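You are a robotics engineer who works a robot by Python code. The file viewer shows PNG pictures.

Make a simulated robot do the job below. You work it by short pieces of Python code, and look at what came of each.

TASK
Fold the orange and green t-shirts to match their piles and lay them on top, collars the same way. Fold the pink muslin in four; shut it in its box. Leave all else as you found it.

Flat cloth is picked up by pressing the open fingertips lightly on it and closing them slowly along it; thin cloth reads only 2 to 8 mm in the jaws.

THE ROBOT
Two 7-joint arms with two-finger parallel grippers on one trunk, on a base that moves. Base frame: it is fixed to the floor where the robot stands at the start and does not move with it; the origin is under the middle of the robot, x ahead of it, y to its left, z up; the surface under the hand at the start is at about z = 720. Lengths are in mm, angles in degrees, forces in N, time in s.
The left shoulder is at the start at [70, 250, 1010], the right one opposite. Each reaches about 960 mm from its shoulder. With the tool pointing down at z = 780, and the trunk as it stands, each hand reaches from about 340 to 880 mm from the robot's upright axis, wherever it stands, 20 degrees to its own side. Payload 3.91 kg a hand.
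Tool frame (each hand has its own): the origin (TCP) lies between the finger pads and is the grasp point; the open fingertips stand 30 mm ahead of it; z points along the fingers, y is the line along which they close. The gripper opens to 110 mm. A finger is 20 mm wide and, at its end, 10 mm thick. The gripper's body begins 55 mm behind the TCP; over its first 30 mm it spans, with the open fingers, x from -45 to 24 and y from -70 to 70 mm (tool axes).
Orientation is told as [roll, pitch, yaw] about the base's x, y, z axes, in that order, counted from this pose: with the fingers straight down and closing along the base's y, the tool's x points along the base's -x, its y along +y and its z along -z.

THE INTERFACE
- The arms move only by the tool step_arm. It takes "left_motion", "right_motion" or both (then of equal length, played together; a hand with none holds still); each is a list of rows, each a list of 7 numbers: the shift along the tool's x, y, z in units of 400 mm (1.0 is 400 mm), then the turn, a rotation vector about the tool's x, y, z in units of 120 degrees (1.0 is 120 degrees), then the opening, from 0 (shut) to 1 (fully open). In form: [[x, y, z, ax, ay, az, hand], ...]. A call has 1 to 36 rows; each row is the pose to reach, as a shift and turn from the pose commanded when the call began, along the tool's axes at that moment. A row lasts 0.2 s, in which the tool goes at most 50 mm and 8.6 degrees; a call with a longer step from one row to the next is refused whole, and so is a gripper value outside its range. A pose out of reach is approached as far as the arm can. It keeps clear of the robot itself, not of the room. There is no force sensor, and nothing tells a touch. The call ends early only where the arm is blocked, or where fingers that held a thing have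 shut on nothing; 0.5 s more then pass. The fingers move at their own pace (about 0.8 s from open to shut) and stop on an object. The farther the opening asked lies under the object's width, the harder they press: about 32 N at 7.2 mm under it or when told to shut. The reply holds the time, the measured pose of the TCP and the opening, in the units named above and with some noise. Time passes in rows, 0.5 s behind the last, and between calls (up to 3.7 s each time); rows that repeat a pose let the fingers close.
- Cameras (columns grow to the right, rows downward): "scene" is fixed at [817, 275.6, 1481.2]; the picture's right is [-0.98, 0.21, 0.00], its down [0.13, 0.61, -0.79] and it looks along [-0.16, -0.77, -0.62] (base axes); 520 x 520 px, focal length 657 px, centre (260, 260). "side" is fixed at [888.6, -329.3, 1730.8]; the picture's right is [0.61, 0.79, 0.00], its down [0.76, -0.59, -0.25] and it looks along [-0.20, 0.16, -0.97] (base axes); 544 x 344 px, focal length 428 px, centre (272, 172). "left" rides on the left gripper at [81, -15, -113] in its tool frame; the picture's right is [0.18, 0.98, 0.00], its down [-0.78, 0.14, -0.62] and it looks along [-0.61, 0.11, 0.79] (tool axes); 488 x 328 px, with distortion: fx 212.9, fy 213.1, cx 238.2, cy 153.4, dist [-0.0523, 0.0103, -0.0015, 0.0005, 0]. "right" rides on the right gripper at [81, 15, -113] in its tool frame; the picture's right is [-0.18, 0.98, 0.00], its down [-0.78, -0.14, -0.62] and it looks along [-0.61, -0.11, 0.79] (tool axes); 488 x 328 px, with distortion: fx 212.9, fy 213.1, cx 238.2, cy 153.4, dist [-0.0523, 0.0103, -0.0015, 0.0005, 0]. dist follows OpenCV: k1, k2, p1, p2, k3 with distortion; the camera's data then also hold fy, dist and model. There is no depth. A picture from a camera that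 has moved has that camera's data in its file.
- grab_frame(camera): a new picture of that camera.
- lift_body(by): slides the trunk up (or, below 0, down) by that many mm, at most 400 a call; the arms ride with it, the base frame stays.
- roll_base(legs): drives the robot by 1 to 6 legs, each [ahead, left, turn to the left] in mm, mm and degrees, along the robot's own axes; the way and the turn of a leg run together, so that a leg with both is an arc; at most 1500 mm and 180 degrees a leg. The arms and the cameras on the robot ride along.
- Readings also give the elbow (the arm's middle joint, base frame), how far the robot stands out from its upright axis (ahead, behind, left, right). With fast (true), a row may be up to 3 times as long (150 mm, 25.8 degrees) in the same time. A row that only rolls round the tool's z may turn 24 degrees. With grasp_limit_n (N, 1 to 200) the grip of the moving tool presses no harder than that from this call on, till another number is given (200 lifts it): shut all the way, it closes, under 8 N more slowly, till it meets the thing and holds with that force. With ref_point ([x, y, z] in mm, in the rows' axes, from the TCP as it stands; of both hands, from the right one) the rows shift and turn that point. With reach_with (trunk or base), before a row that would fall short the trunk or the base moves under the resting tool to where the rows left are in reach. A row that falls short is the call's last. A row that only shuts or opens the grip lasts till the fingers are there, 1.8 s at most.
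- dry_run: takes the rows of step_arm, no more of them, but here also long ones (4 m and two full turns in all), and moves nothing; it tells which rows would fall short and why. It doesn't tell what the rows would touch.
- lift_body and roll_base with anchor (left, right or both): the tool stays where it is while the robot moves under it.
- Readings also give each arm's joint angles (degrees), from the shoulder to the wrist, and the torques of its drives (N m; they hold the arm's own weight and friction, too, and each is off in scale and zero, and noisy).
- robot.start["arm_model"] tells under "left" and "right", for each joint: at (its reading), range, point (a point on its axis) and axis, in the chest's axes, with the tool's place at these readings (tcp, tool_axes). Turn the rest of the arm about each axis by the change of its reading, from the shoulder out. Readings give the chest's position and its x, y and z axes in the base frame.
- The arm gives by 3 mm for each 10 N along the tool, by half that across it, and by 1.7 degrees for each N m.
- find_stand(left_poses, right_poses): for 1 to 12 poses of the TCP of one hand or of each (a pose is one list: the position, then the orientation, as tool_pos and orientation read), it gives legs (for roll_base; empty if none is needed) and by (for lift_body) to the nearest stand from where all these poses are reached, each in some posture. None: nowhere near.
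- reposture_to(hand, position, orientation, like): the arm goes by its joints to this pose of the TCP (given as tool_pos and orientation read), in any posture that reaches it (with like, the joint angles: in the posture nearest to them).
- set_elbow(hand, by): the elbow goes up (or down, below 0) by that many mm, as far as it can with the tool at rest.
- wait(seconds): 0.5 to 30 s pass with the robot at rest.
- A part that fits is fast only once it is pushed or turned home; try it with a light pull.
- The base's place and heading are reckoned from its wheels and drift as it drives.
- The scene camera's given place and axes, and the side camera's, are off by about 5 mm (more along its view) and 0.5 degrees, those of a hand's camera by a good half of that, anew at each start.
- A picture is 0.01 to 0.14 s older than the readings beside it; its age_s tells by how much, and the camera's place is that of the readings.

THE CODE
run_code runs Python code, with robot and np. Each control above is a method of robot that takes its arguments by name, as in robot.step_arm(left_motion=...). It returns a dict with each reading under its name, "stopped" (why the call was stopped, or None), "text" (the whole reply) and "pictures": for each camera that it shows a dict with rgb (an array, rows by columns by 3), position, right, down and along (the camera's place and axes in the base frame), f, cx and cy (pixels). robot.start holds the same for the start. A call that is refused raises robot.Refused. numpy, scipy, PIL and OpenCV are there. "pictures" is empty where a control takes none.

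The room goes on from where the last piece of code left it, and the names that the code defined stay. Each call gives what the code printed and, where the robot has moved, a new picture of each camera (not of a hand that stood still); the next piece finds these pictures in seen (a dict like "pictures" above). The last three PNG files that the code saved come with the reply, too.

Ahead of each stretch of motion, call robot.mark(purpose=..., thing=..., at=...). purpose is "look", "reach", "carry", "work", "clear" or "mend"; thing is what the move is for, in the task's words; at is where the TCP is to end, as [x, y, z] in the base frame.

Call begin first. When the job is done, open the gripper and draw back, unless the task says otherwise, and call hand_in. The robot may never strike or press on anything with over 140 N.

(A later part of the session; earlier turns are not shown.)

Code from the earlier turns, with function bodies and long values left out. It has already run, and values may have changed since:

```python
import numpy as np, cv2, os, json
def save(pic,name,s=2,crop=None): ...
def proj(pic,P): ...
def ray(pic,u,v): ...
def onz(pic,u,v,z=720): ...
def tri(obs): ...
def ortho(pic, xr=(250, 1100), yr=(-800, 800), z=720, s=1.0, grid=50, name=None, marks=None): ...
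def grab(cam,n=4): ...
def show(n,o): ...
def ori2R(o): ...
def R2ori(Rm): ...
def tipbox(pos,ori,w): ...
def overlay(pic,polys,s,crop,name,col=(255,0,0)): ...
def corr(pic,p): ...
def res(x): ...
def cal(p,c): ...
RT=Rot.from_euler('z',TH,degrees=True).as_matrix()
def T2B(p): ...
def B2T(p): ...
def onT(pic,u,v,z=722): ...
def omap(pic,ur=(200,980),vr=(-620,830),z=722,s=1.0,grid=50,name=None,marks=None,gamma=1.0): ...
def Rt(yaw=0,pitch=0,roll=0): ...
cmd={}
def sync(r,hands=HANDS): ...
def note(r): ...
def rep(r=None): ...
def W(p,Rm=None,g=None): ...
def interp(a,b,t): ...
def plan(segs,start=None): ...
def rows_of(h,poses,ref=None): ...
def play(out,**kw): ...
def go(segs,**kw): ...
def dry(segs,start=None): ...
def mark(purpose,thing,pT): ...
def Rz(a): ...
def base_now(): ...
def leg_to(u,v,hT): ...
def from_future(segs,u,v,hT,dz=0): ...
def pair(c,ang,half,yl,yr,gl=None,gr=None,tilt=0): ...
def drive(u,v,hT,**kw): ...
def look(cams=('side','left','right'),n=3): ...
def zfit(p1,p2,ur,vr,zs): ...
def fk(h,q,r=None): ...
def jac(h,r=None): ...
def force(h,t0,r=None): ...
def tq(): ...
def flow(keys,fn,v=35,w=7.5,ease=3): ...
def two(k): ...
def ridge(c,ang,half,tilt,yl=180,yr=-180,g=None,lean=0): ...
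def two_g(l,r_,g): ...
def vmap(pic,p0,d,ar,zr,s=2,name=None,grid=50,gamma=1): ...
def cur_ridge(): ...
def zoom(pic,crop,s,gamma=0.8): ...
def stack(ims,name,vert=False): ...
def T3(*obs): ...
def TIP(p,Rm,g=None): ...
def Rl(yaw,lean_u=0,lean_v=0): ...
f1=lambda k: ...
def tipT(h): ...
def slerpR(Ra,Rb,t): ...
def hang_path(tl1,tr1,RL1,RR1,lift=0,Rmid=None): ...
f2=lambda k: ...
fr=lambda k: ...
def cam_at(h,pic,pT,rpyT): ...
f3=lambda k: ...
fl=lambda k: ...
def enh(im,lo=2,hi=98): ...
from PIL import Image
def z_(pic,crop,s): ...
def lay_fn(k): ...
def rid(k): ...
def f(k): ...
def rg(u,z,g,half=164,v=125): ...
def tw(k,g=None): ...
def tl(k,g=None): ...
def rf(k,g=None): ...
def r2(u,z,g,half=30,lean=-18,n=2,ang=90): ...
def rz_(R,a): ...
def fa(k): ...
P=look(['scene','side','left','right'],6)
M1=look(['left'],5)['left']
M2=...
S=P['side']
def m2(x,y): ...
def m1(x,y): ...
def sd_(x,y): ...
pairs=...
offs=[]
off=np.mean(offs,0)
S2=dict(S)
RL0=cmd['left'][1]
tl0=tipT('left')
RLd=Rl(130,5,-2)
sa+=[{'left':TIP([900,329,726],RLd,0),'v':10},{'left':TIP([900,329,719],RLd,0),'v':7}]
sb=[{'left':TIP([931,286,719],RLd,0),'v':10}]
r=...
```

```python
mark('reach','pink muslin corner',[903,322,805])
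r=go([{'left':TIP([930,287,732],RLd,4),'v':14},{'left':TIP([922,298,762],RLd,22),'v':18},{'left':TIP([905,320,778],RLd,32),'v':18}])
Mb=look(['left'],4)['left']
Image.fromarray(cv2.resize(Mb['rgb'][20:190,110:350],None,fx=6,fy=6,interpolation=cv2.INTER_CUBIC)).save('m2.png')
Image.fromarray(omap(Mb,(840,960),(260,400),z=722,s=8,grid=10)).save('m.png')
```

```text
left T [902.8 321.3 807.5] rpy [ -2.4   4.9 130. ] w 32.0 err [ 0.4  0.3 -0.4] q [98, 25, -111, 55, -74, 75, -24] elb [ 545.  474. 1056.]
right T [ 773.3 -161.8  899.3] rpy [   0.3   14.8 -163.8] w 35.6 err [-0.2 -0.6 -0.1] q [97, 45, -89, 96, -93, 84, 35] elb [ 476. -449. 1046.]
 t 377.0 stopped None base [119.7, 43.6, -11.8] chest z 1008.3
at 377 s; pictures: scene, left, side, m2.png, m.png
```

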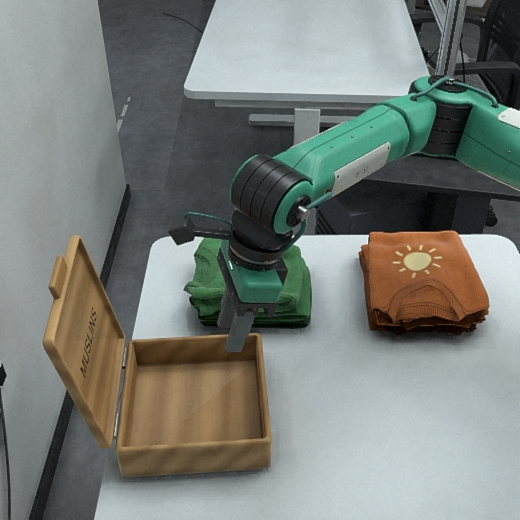

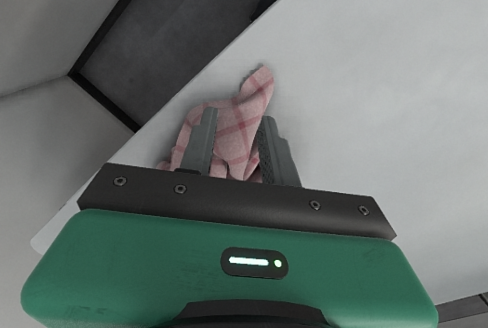

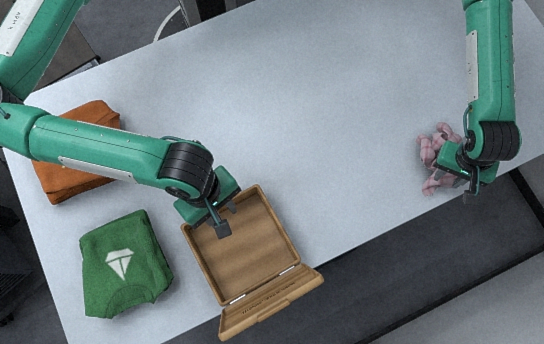

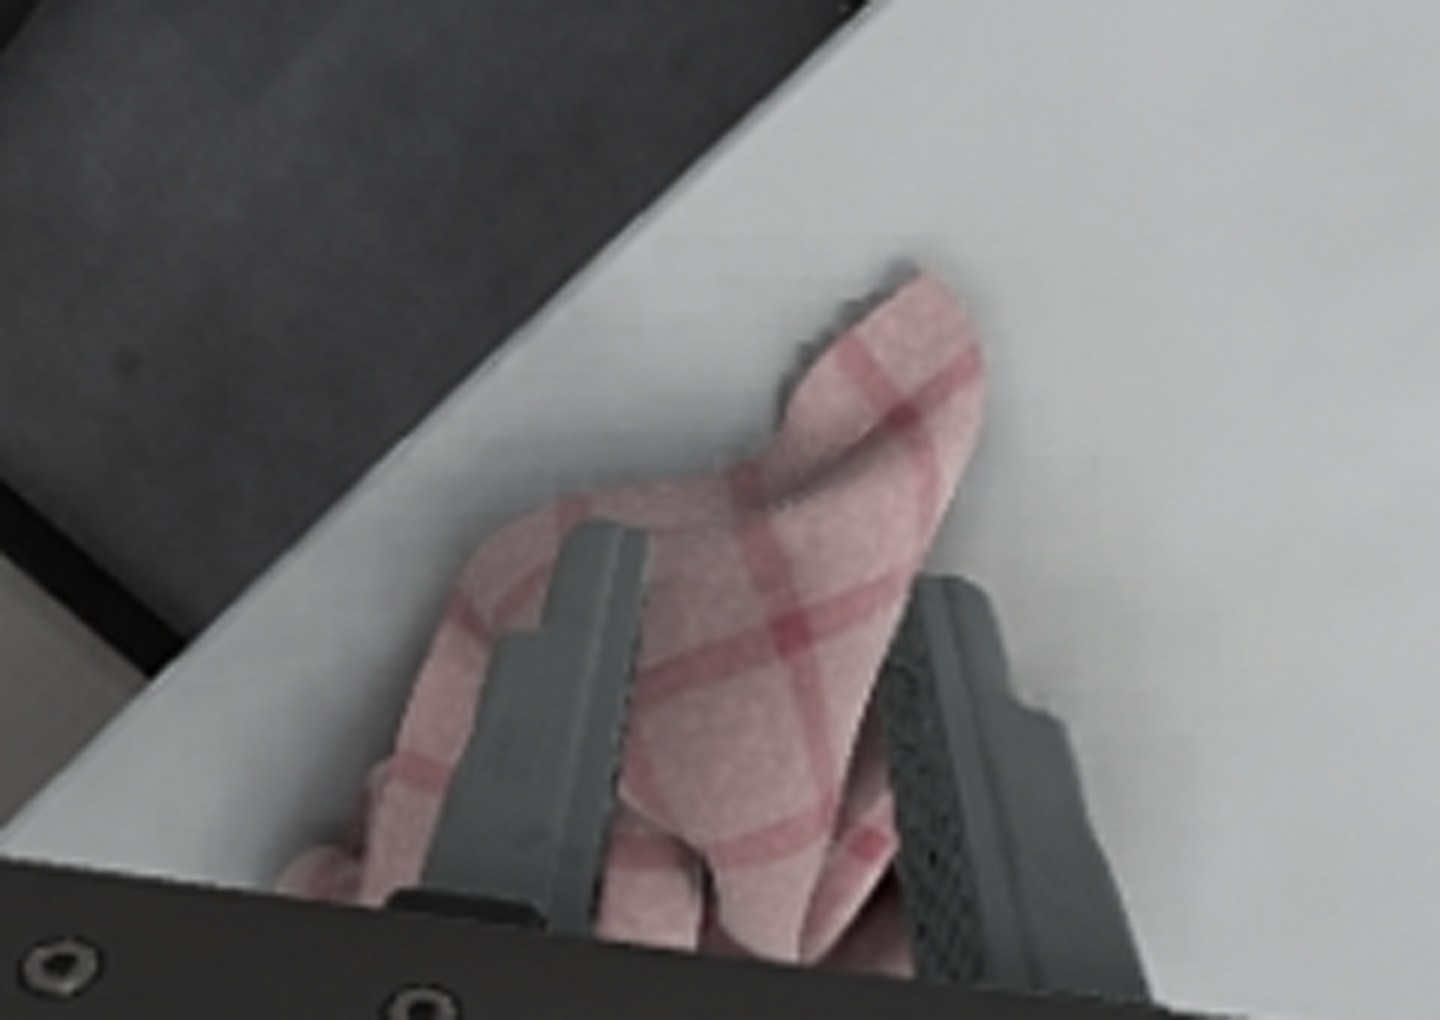

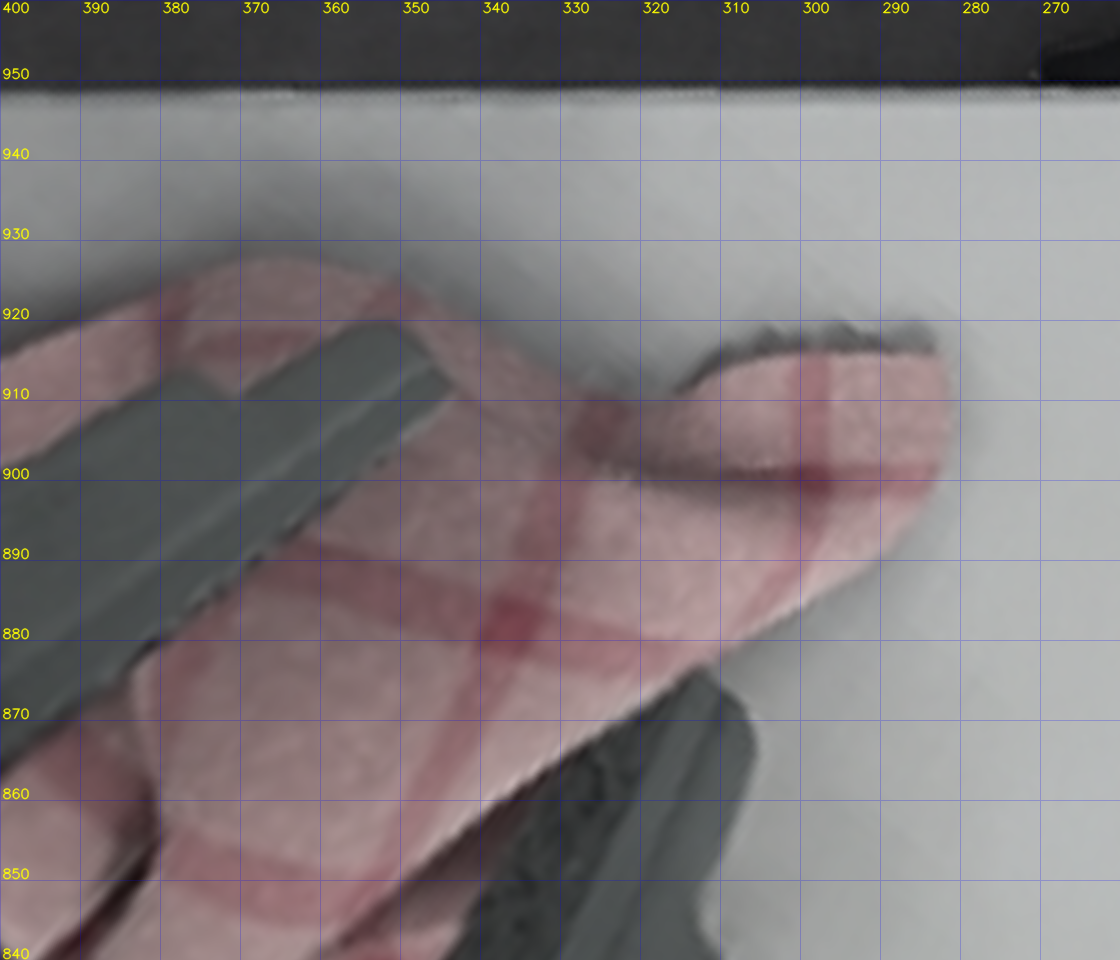

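```python
RLd=Rl(134,3,-1)
mark('reach','pink muslin corner',[903,295,749])
r=go([{'left':TIP([905,298,748],RLd,26),'v':18},{'left':TIP([904.5,294.5,730],RLd,26),'v':12},{'left':TIP([904.5,294.5,718.5],RLd,26),'v':7}])
Ma=look(['left'],1)['left']
r=go([{'left':(None,None,0),'n':6},{'left':(None,None,0),'n':2}])
Mb=look(['left'],1)['left']
Image.fromarray(np.hstack([Ma['rgb'][40:190,150:340],Mb['rgb'][40:190,150:340]])).resize((1900,750),Image.BICUBIC).save('m2.png')
```

```text
left T [903.  295.  750.1] rpy [ -1.8   2.6 134. ] w 24.8 err [ 0.1 -0.   1.6] q [94, 21, -112, 51, -75, 73, -19] elb [ 559.  445. 1026.]
right T [ 773.2 -162.   899.3] rpy [   0.3   14.9 -163.8] w 35.6 err [-0.4 -0.7 -0.1] q [97, 45, -89, 96, -93, 84, 35] elb [ 476. -449. 1046.]
 t 379.0 stopped None base [119.7, 43.6, -11.7] chest z 1008.4
left T [903.2 294.5 750.7] rpy [ -1.5   2.6 134.1] w 2.1 err [ 0.3 -0.5  2.2] q [94, 21, -112, 50, -74, 73, -19] elb [ 559.  444. 1025.]
right T [ 773.2 -162.   899.3] rpy [   0.3   14.9 -163.8] w 35.6 err [-0.4 -0.7 -0.1] q [97, 45, -89, 96, -93, 84, 35] elb [ 476. -449. 1046.]
 t 382.0 stopped None base [119.7, 43.6, -11.7] chest z 1008.4
at 382 s; pictures: scene, left, side, m2.png
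```

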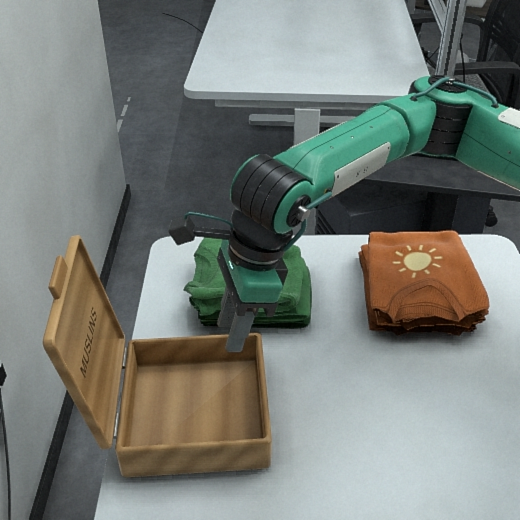

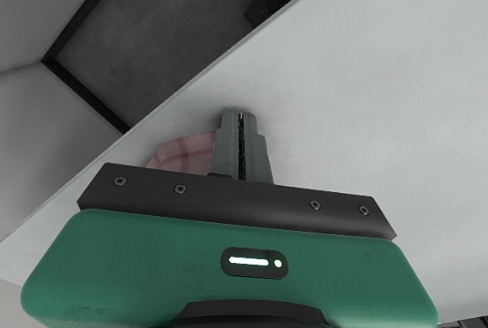

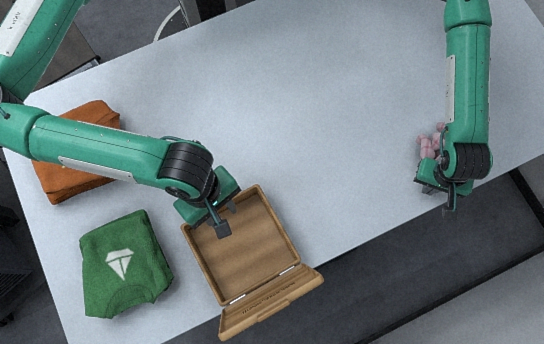

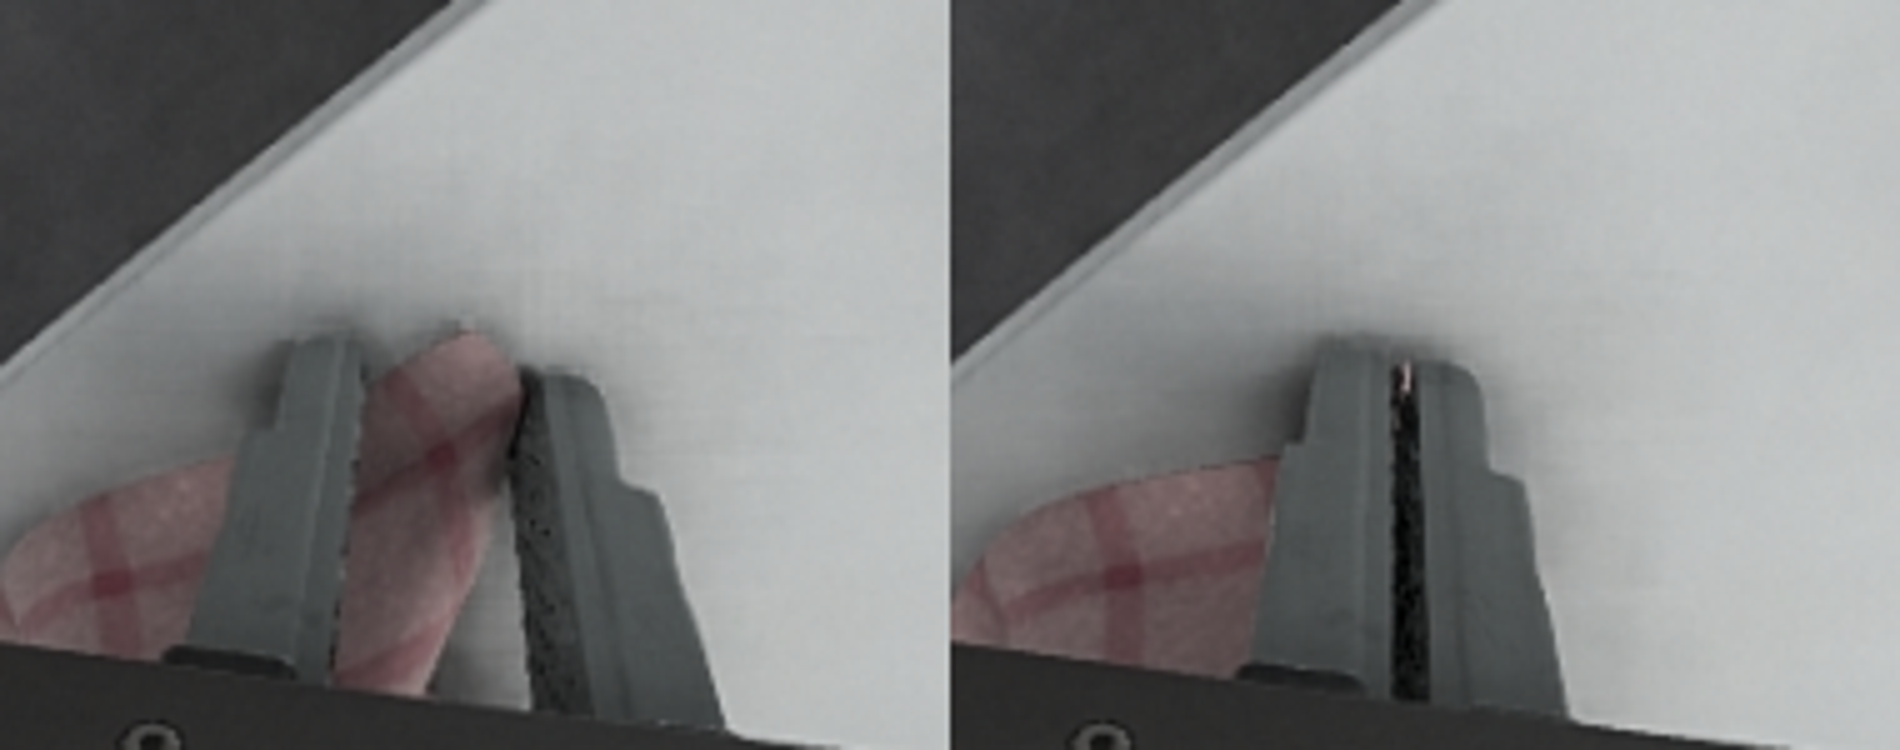

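```python
RL0,RR0=cmd['left'][1],cmd['right'][1]; tl0,tr0=tipT('left'),tipT('right')
RLh=Rl(170,35,-10); RRh=Rl(-95,5,55)
def fa(k):
    t=k[0]
    return {'left':TIP(k[1:4],slerpR(RL0,RLh,t),0),'right':TIP(k[4:7],slerpR(RR0,RRh,t),40)}
sa=flow([[0,*tl0,*tr0],[0.08,895,300,780,770,-160,878],[0.5,820,300,1030,700,-160,915],[0.8,735,205,1190,655,-150,935],[1,670,100,1215,640,-140,940]],fa,v=30,w=7)
r=dry(sa)
if 'every row' in r['text']:
    mark('work','pink muslin',[653,105,1239])
    r=go(sa)
    robot.wait(seconds=1.0)
    P=look(['scene','side','left','right'],2)
    Image.fromarray(cv2.resize(P['right']['rgb'],None,fx=3,fy=3,interpolation=cv2.INTER_CUBIC)).save('m2.png')
    Image.fromarray(cv2.resize(P['scene']['rgb'][150:520,200:480],None,fx=3.5,fy=3.5,interpolation=cv2.INTER_CUBIC)).save('m.png')
    Image.fromarray(cv2.resize(P['side']['rgb'][0:170,230:430],None,fx=6,fy=6,interpolation=cv2.INTER_CUBIC)).save('m3.png')
```

```text
26 rows: every row is in reach
left T [ 652.4  103.8 1239.1] rpy [  5.4  35.7 175. ] w 2.1 err [-0.4 -0.5 -0.1] q [145, 24, -101, 93, -69, 79, 62] elb [ 396.  464. 1311.]
right T [ 637.2 -164.6  956.6] rpy [ -2.2  55.3 -98.8] w 39.6 err [-0.2 -0.1 -0.5] q [79, 69, -68, 112, -51, 61, -46] elb [ 337. -549.  986.]
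 t 388.2 stopped None base [119.7, 43.6, -11.7] chest z 1007.6
at 390 s; pictures: scene, right, left, side, m2.png, m.png, m3.png
```

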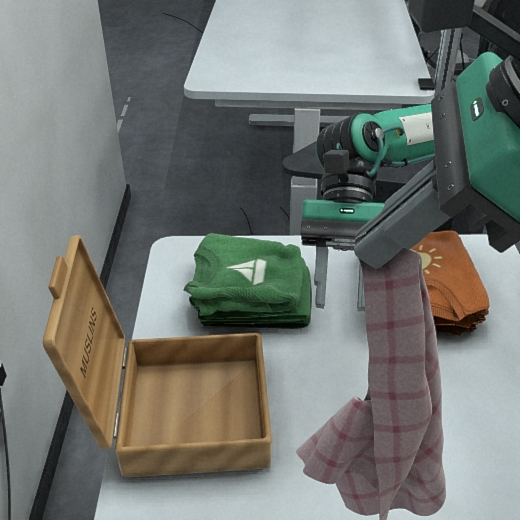

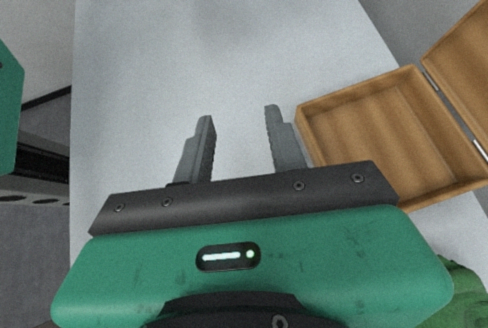

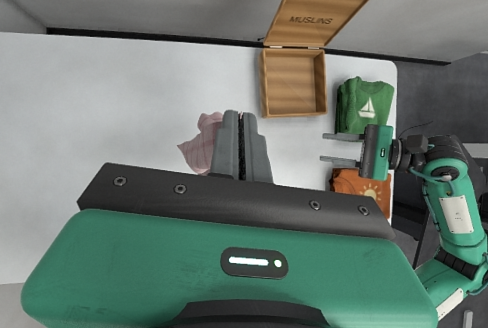

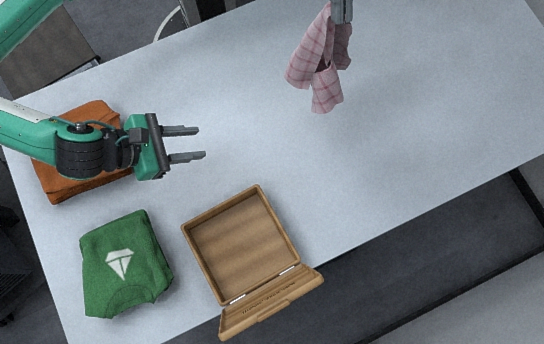

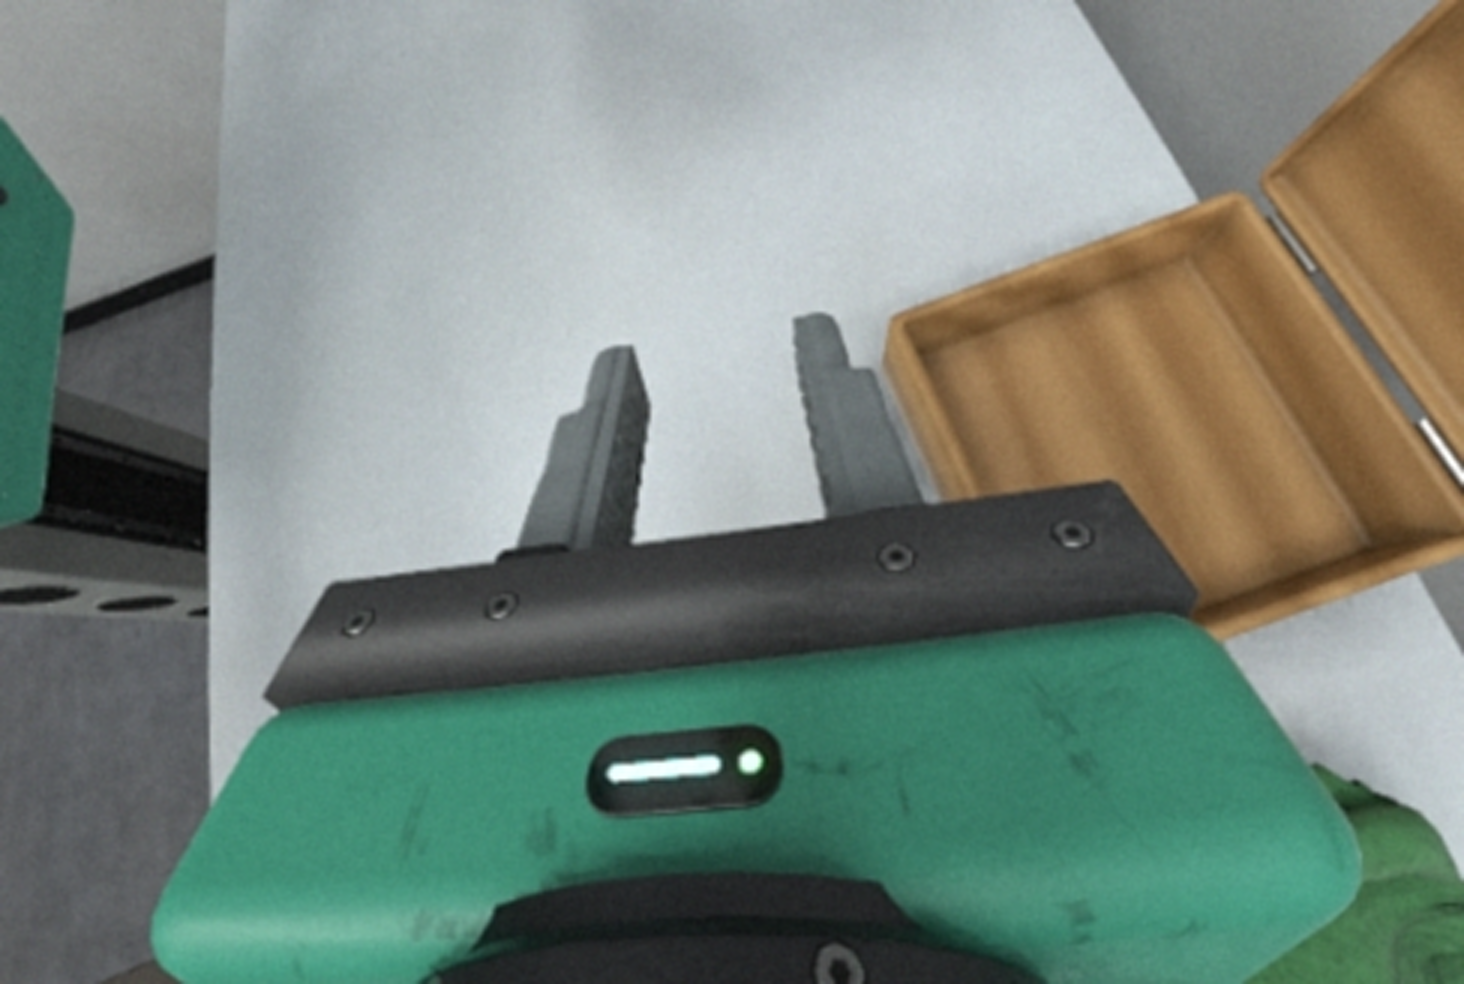

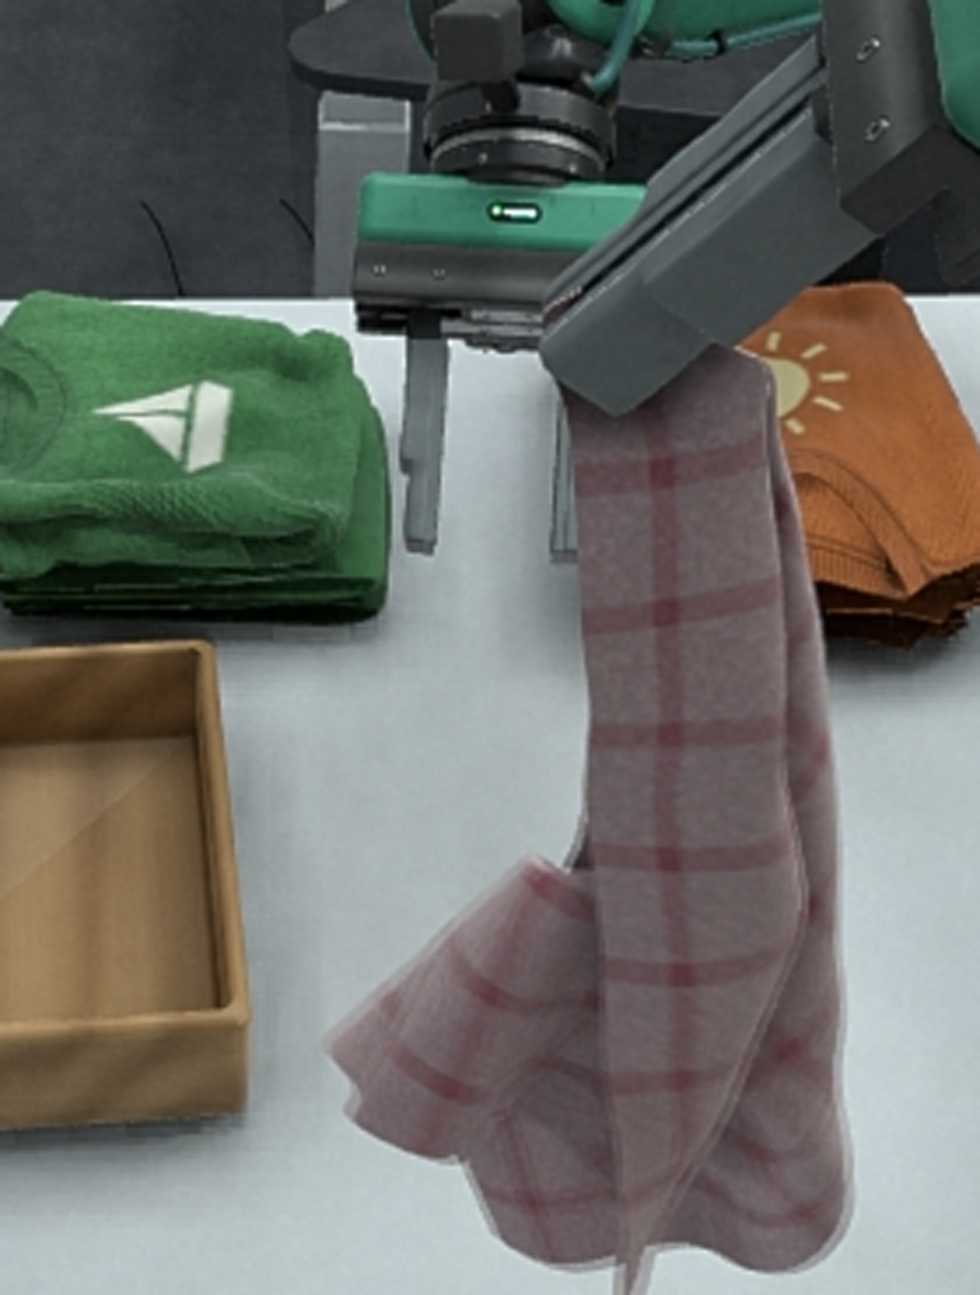

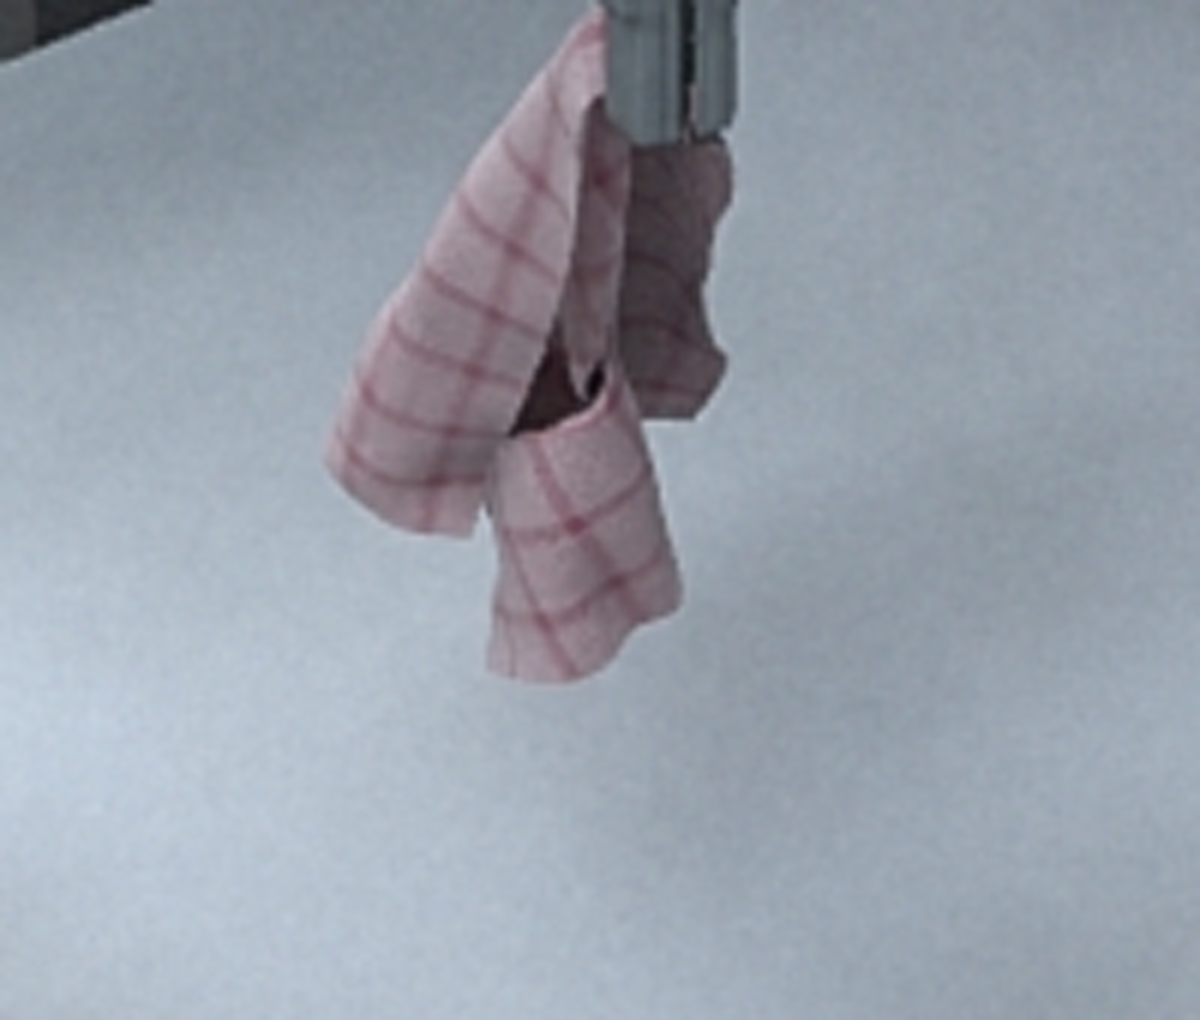

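```python
P=look(['scene','side','left'],1)
print('D',T3((P['left'],177,146),(P['scene'],381,521)))
for q in [(350.8,59.2),(345,69.2),(351.5,27)]:
    print(q,T3((P['left'],177,146),(P['side'],*q)),T3((P['scene'],381,521),(P['side'],*q)))
print('lobe',T3((P['scene'],200+330/3.5,150+1045/3.5),(P['side'],230+680/6,605/6)),T3((P['scene'],200+350/3.5,150+1115/3.5),(P['side'],230+490/6,672/6)))
Image.fromarray(cv2.resize(P['left']['rgb'][90:190,160:280],None,fx=10,fy=10,interpolation=cv2.INTER_CUBIC)).save('m2.png')
Image.fromarray(cv2.resize(P['scene']['rgb'][340:520,280:470],None,fx=7,fy=7,interpolation=cv2.INTER_CUBIC)).save('m.png')
Image.fromarray(cv2.resize(P['side']['rgb'][0:125,270:370],None,fx=10,fy=10,interpolation=cv2.INTER_CUBIC)).save('m3.png')
```

```text
D (array([ 645.5,  166.5, 1004.2]), array([1., 1.]))
(350.8, 59.2) (array([ 644.7,  161.3, 1025.7]), array([3.5, 3.5])) (array([ 640.2,  166.7, 1007.4]), array([5., 5.]))
(345, 69.2) (array([641.7, 163.2, 980.9]), array([6.8, 6.8])) (array([640.1, 155.8, 985.5]), array([0.6, 0.6]))
(351.5, 27) (array([ 644.2,  146.5, 1133.9]), array([8.3, 8.3])) (array([ 627.4,  181.4, 1051.2]), array([27.4, 27.4]))
lobe (array([ 707.9,  110.8, 1019.4]), array([1.7, 1.7])) (array([687.9,  73.5, 942.3]), array([12.5, 12.5]))
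at 390 s; pictures: m2.png, m.png, m3.png
```

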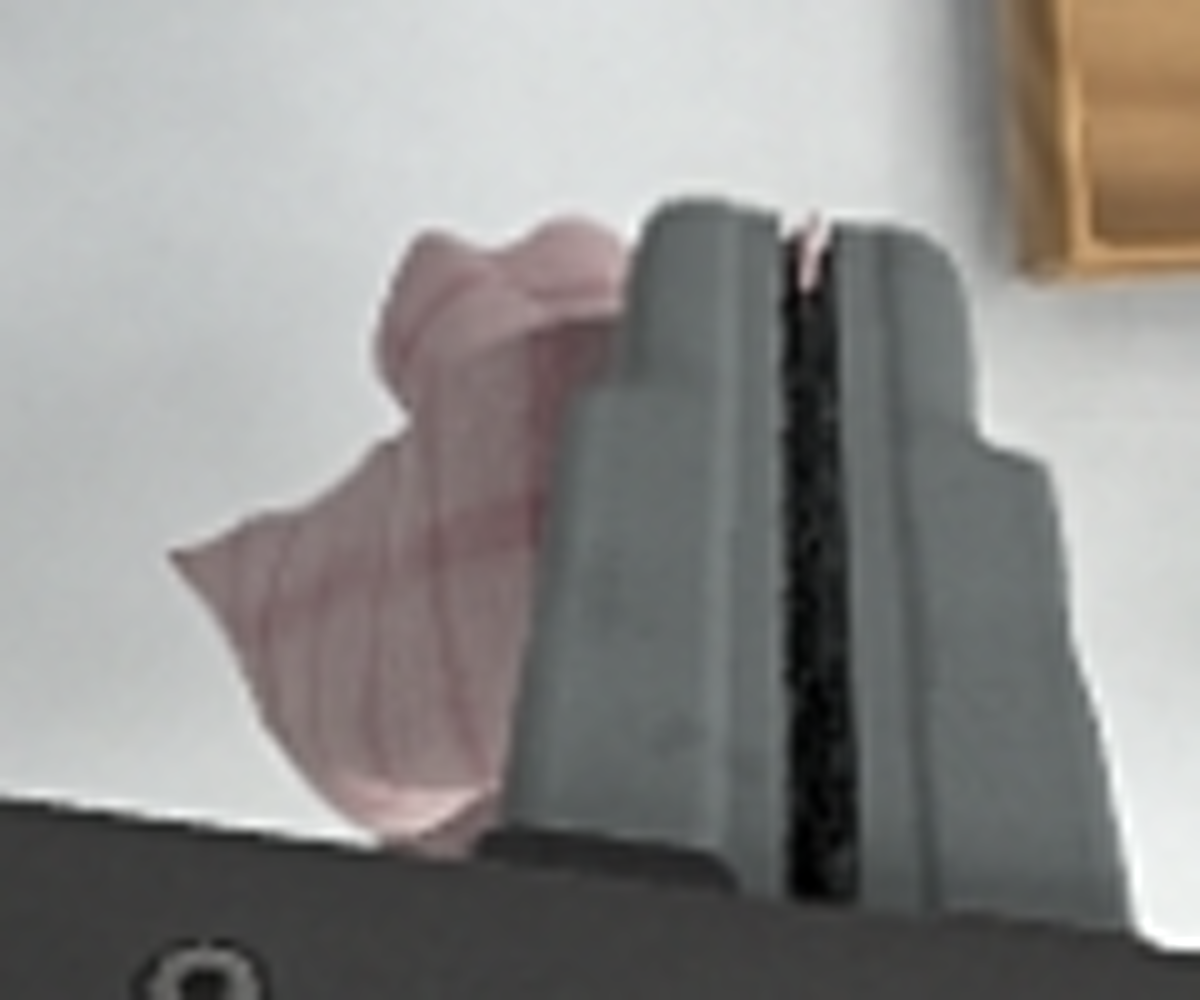

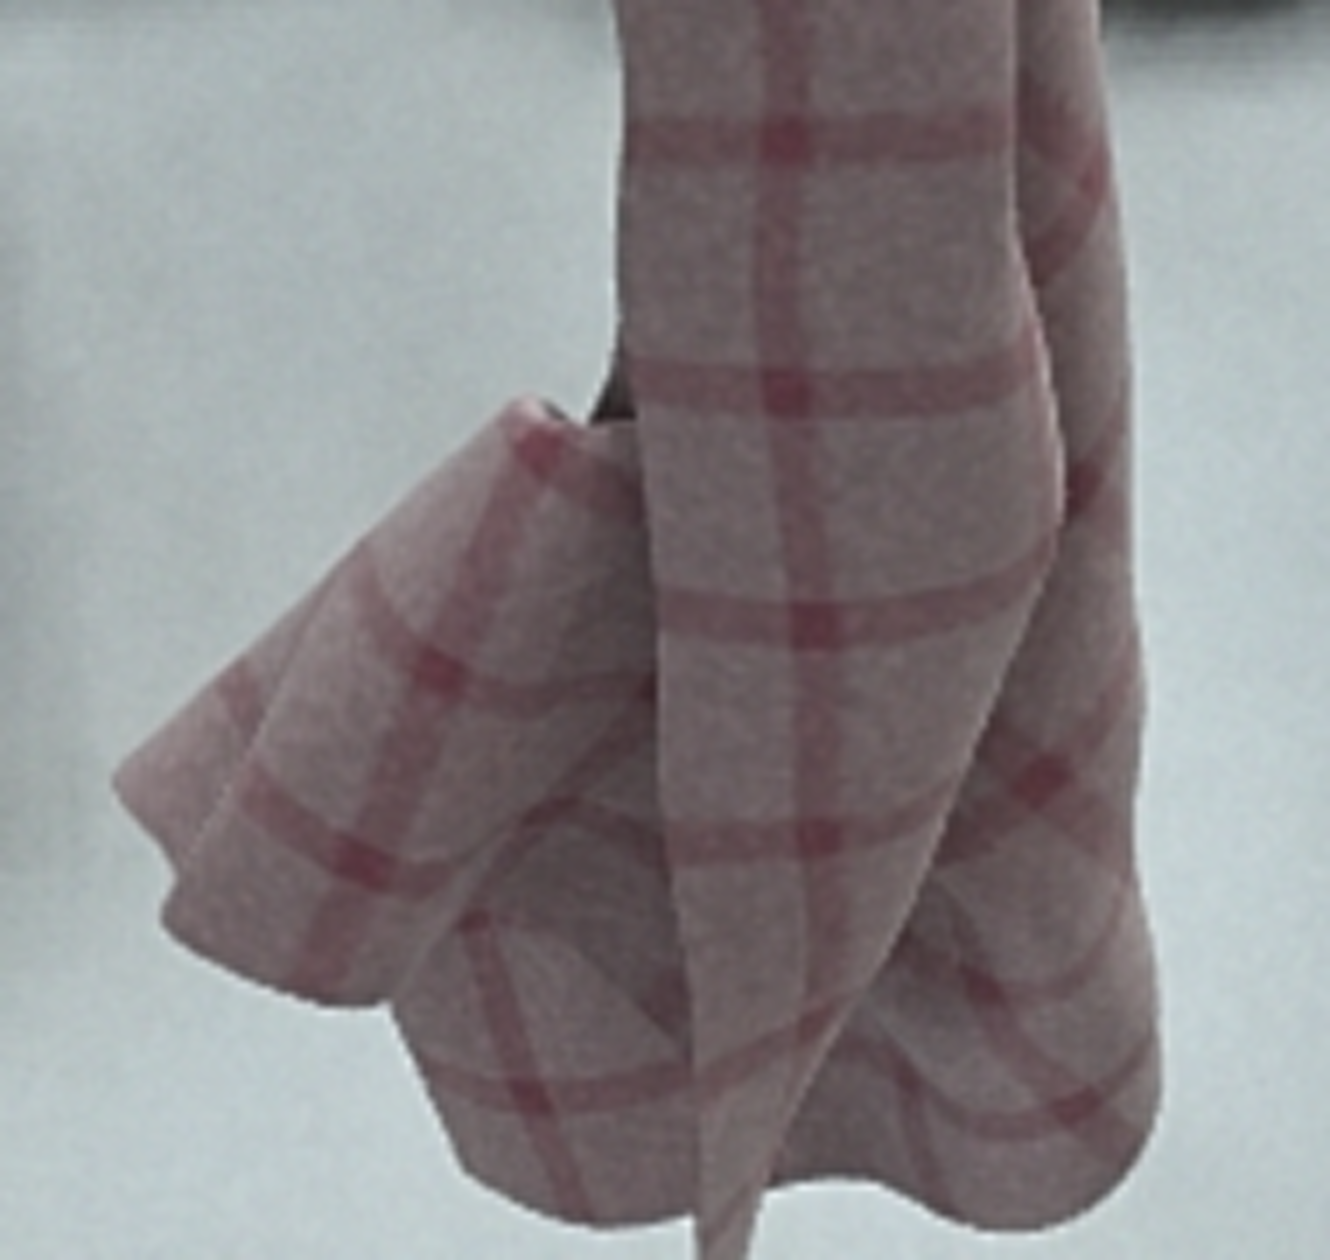

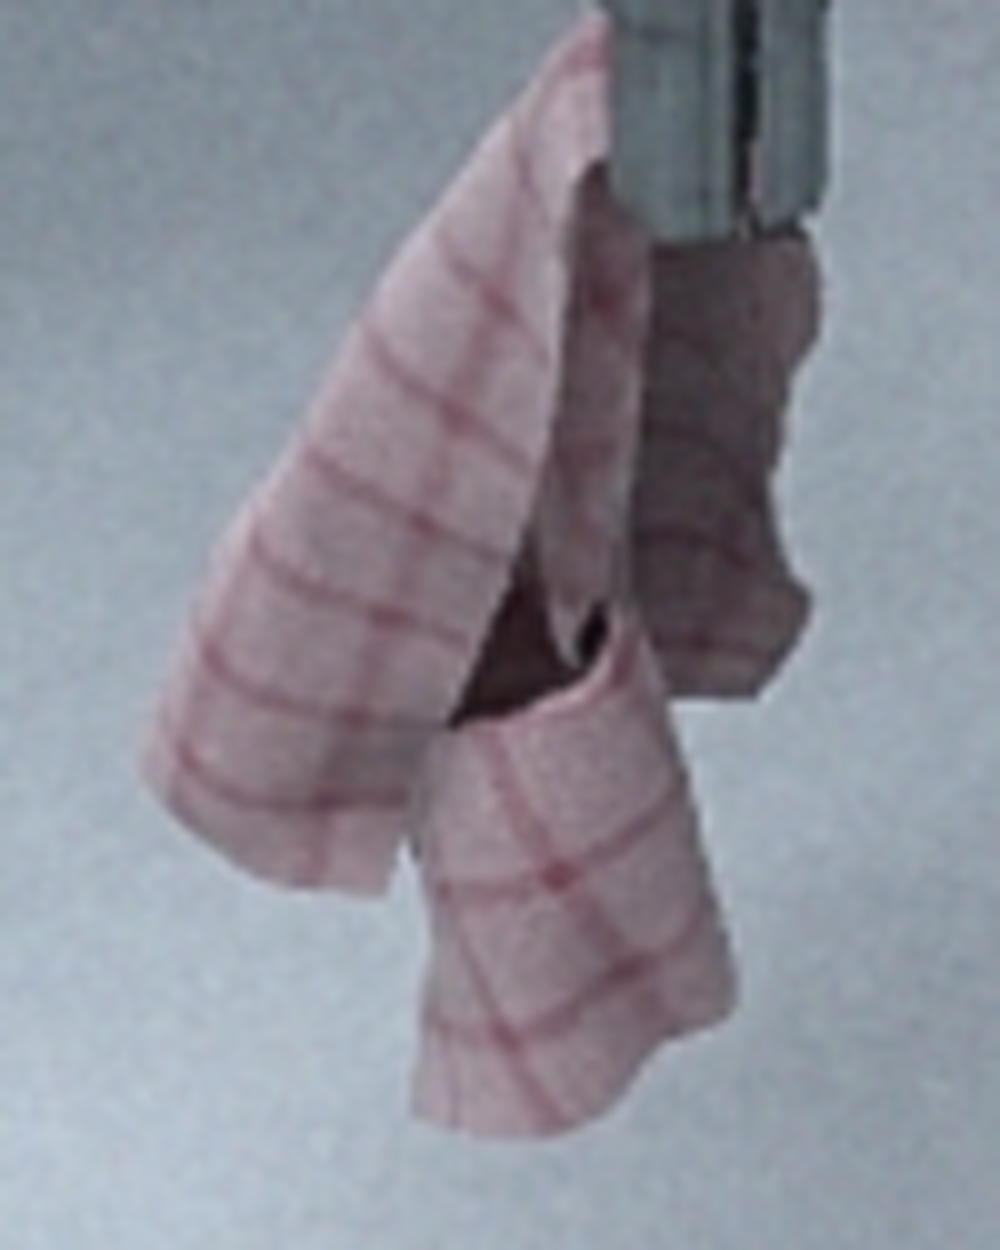

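```python
def Rh(h,lean,roll=0): return RT@Rz(h)@RT.T@Rl(-180,lean,0)@Rz(roll)
RL0,RR0=cmd['left'][1],cmd['right'][1]; tl0,tr0=tipT('left'),tipT('right')
RLh=Rl(252,22,0); RRh=Rh(25,78)
def fa(k):
    t=k[0]
    return {'left':TIP(k[1:4],slerpR(RL0,RLh,t),0),'right':TIP(k[4:7],slerpR(RR0,RRh,t),40)}
sa=flow([[0,*tl0,*tr0],[0.5,750,125,1208,630,-80,955],[1,825,150,1200,655,45,975]],fa,v=22,w=6,ease=4)
r=dry(sa)
if 'every row' in r['text']:
    mark('reach','pink muslin second corner',[628,33,981])
    r=go(sa)
    P=look(['scene','side','left','right'],1)
    Image.fromarray(cv2.resize(P['right']['rgb'],None,fx=3,fy=3,interpolation=cv2.INTER_CUBIC)).save('m2.png')
```

```text
18 rows: right hand would fall short: row 17, 18 (row 17: joint 5 at its end (1 is at the shoulder); short by 3.0 mm and 1.0 degrees; another posture of the arm reaches the last pose; with reach_with the robot looks for a place from which the rows are in reach)
at 390 s; pictures: scene, side
```

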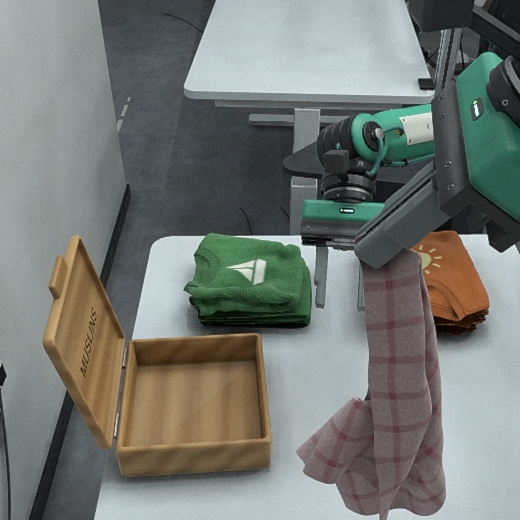

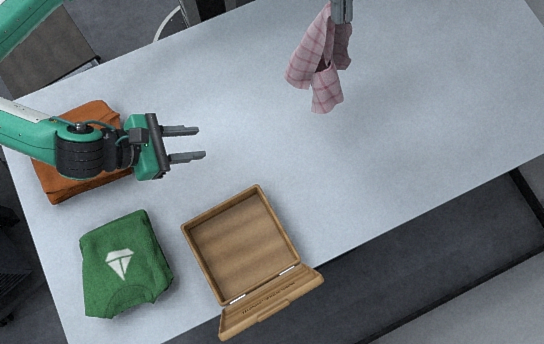

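```python
for h,ln in [(25,68),(30,70),(35,74),(20,62),(40,76)]:
    RRh=Rh(h,ln)
    d=Rz(h)@np.array([1.,0,0])
    tgt=np.array([770,118,985.]); pre=tgt-100*d+[0,0,5]
    sa=flow([[0,*tl0,*tr0],[0.5,750,125,1208,635,-80,960],[1,825,150,1200,*pre]],fa,v=22,w=6,ease=4)
    print(h,ln,pre.round()); r=dry(sa+[{'right':TIP(tgt,RRh,40)}])
```

```text
25 68 [679.  76. 990.]
22 rows: every row is in reach
30 70 [683.  68. 990.]
22 rows: every row is in reach
35 74 [688.  61. 990.]
22 rows: every row is in reach
20 62 [676.  84. 990.]
23 rows: every row is in reach
40 76 [693.  54. 990.]
21 rows: every row is in reach
at 390 s; pictures: scene, side
```

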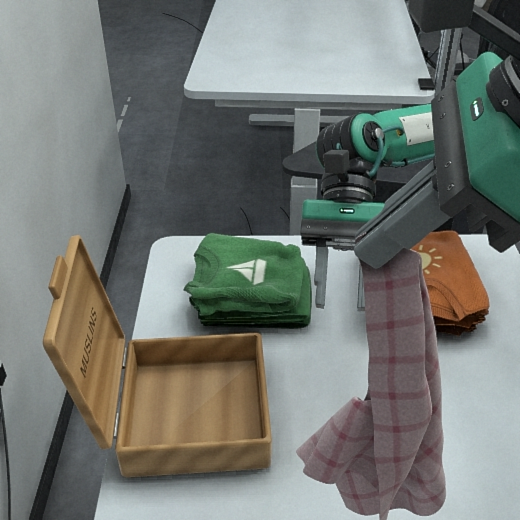

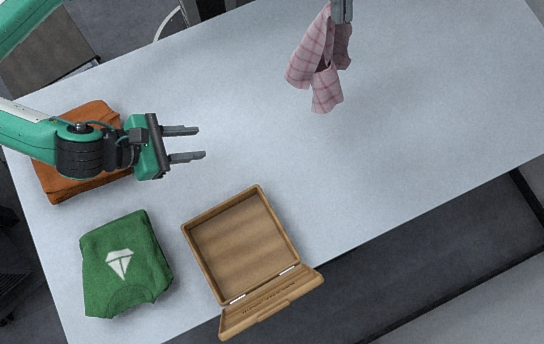

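```python
RRh=Rh(28,70)
sa=flow([[0,*tl0,*tr0],[0.5,750,125,1208,632,-85,965],[1,825,150,1200,672,60,1000]],fa,v=22,w=6,ease=4)
r=dry(sa)
if 'every row' in r['text']:
    mark('reach','pink muslin second corner',[647,47,1010])
    r=go(sa)
    P=look(['scene','side','left','right'],1)
    Image.fromarray(cv2.resize(P['right']['rgb'][0:200,100:400],None,fx=5,fy=5,interpolation=cv2.INTER_CUBIC)).save('m2.png')
    Image.fromarray(cv2.resize(P['side']['rgb'][60:230,300:470],None,fx=6,fy=6,interpolation=cv2.INTER_CUBIC)).save('m3.png')
```

```text
19 rows: every row is in reach
left T [ 813.7  149.9 1227.7] rpy [  20.9    6.6 -106.9] w 2.1 err [-0.  -0.1 -0.1] q [136, 10, -114, 53, -60, 89, 110] elb [ 462.  368. 1288.]
right T [ 646.5   47.6 1009.9] rpy [  -0.5   70.1 -152.5] w 39.6 err [-0.6  0.8 -0.4] q [87, 35, -74, 133, -148, 76, 72] elb [ 518. -397.  998.]
 t 394.5 stopped None base [119.7, 43.6, -11.7] chest z 1007.8
at 395 s; pictures: scene, right, left, side, m2.png, m3.png
```

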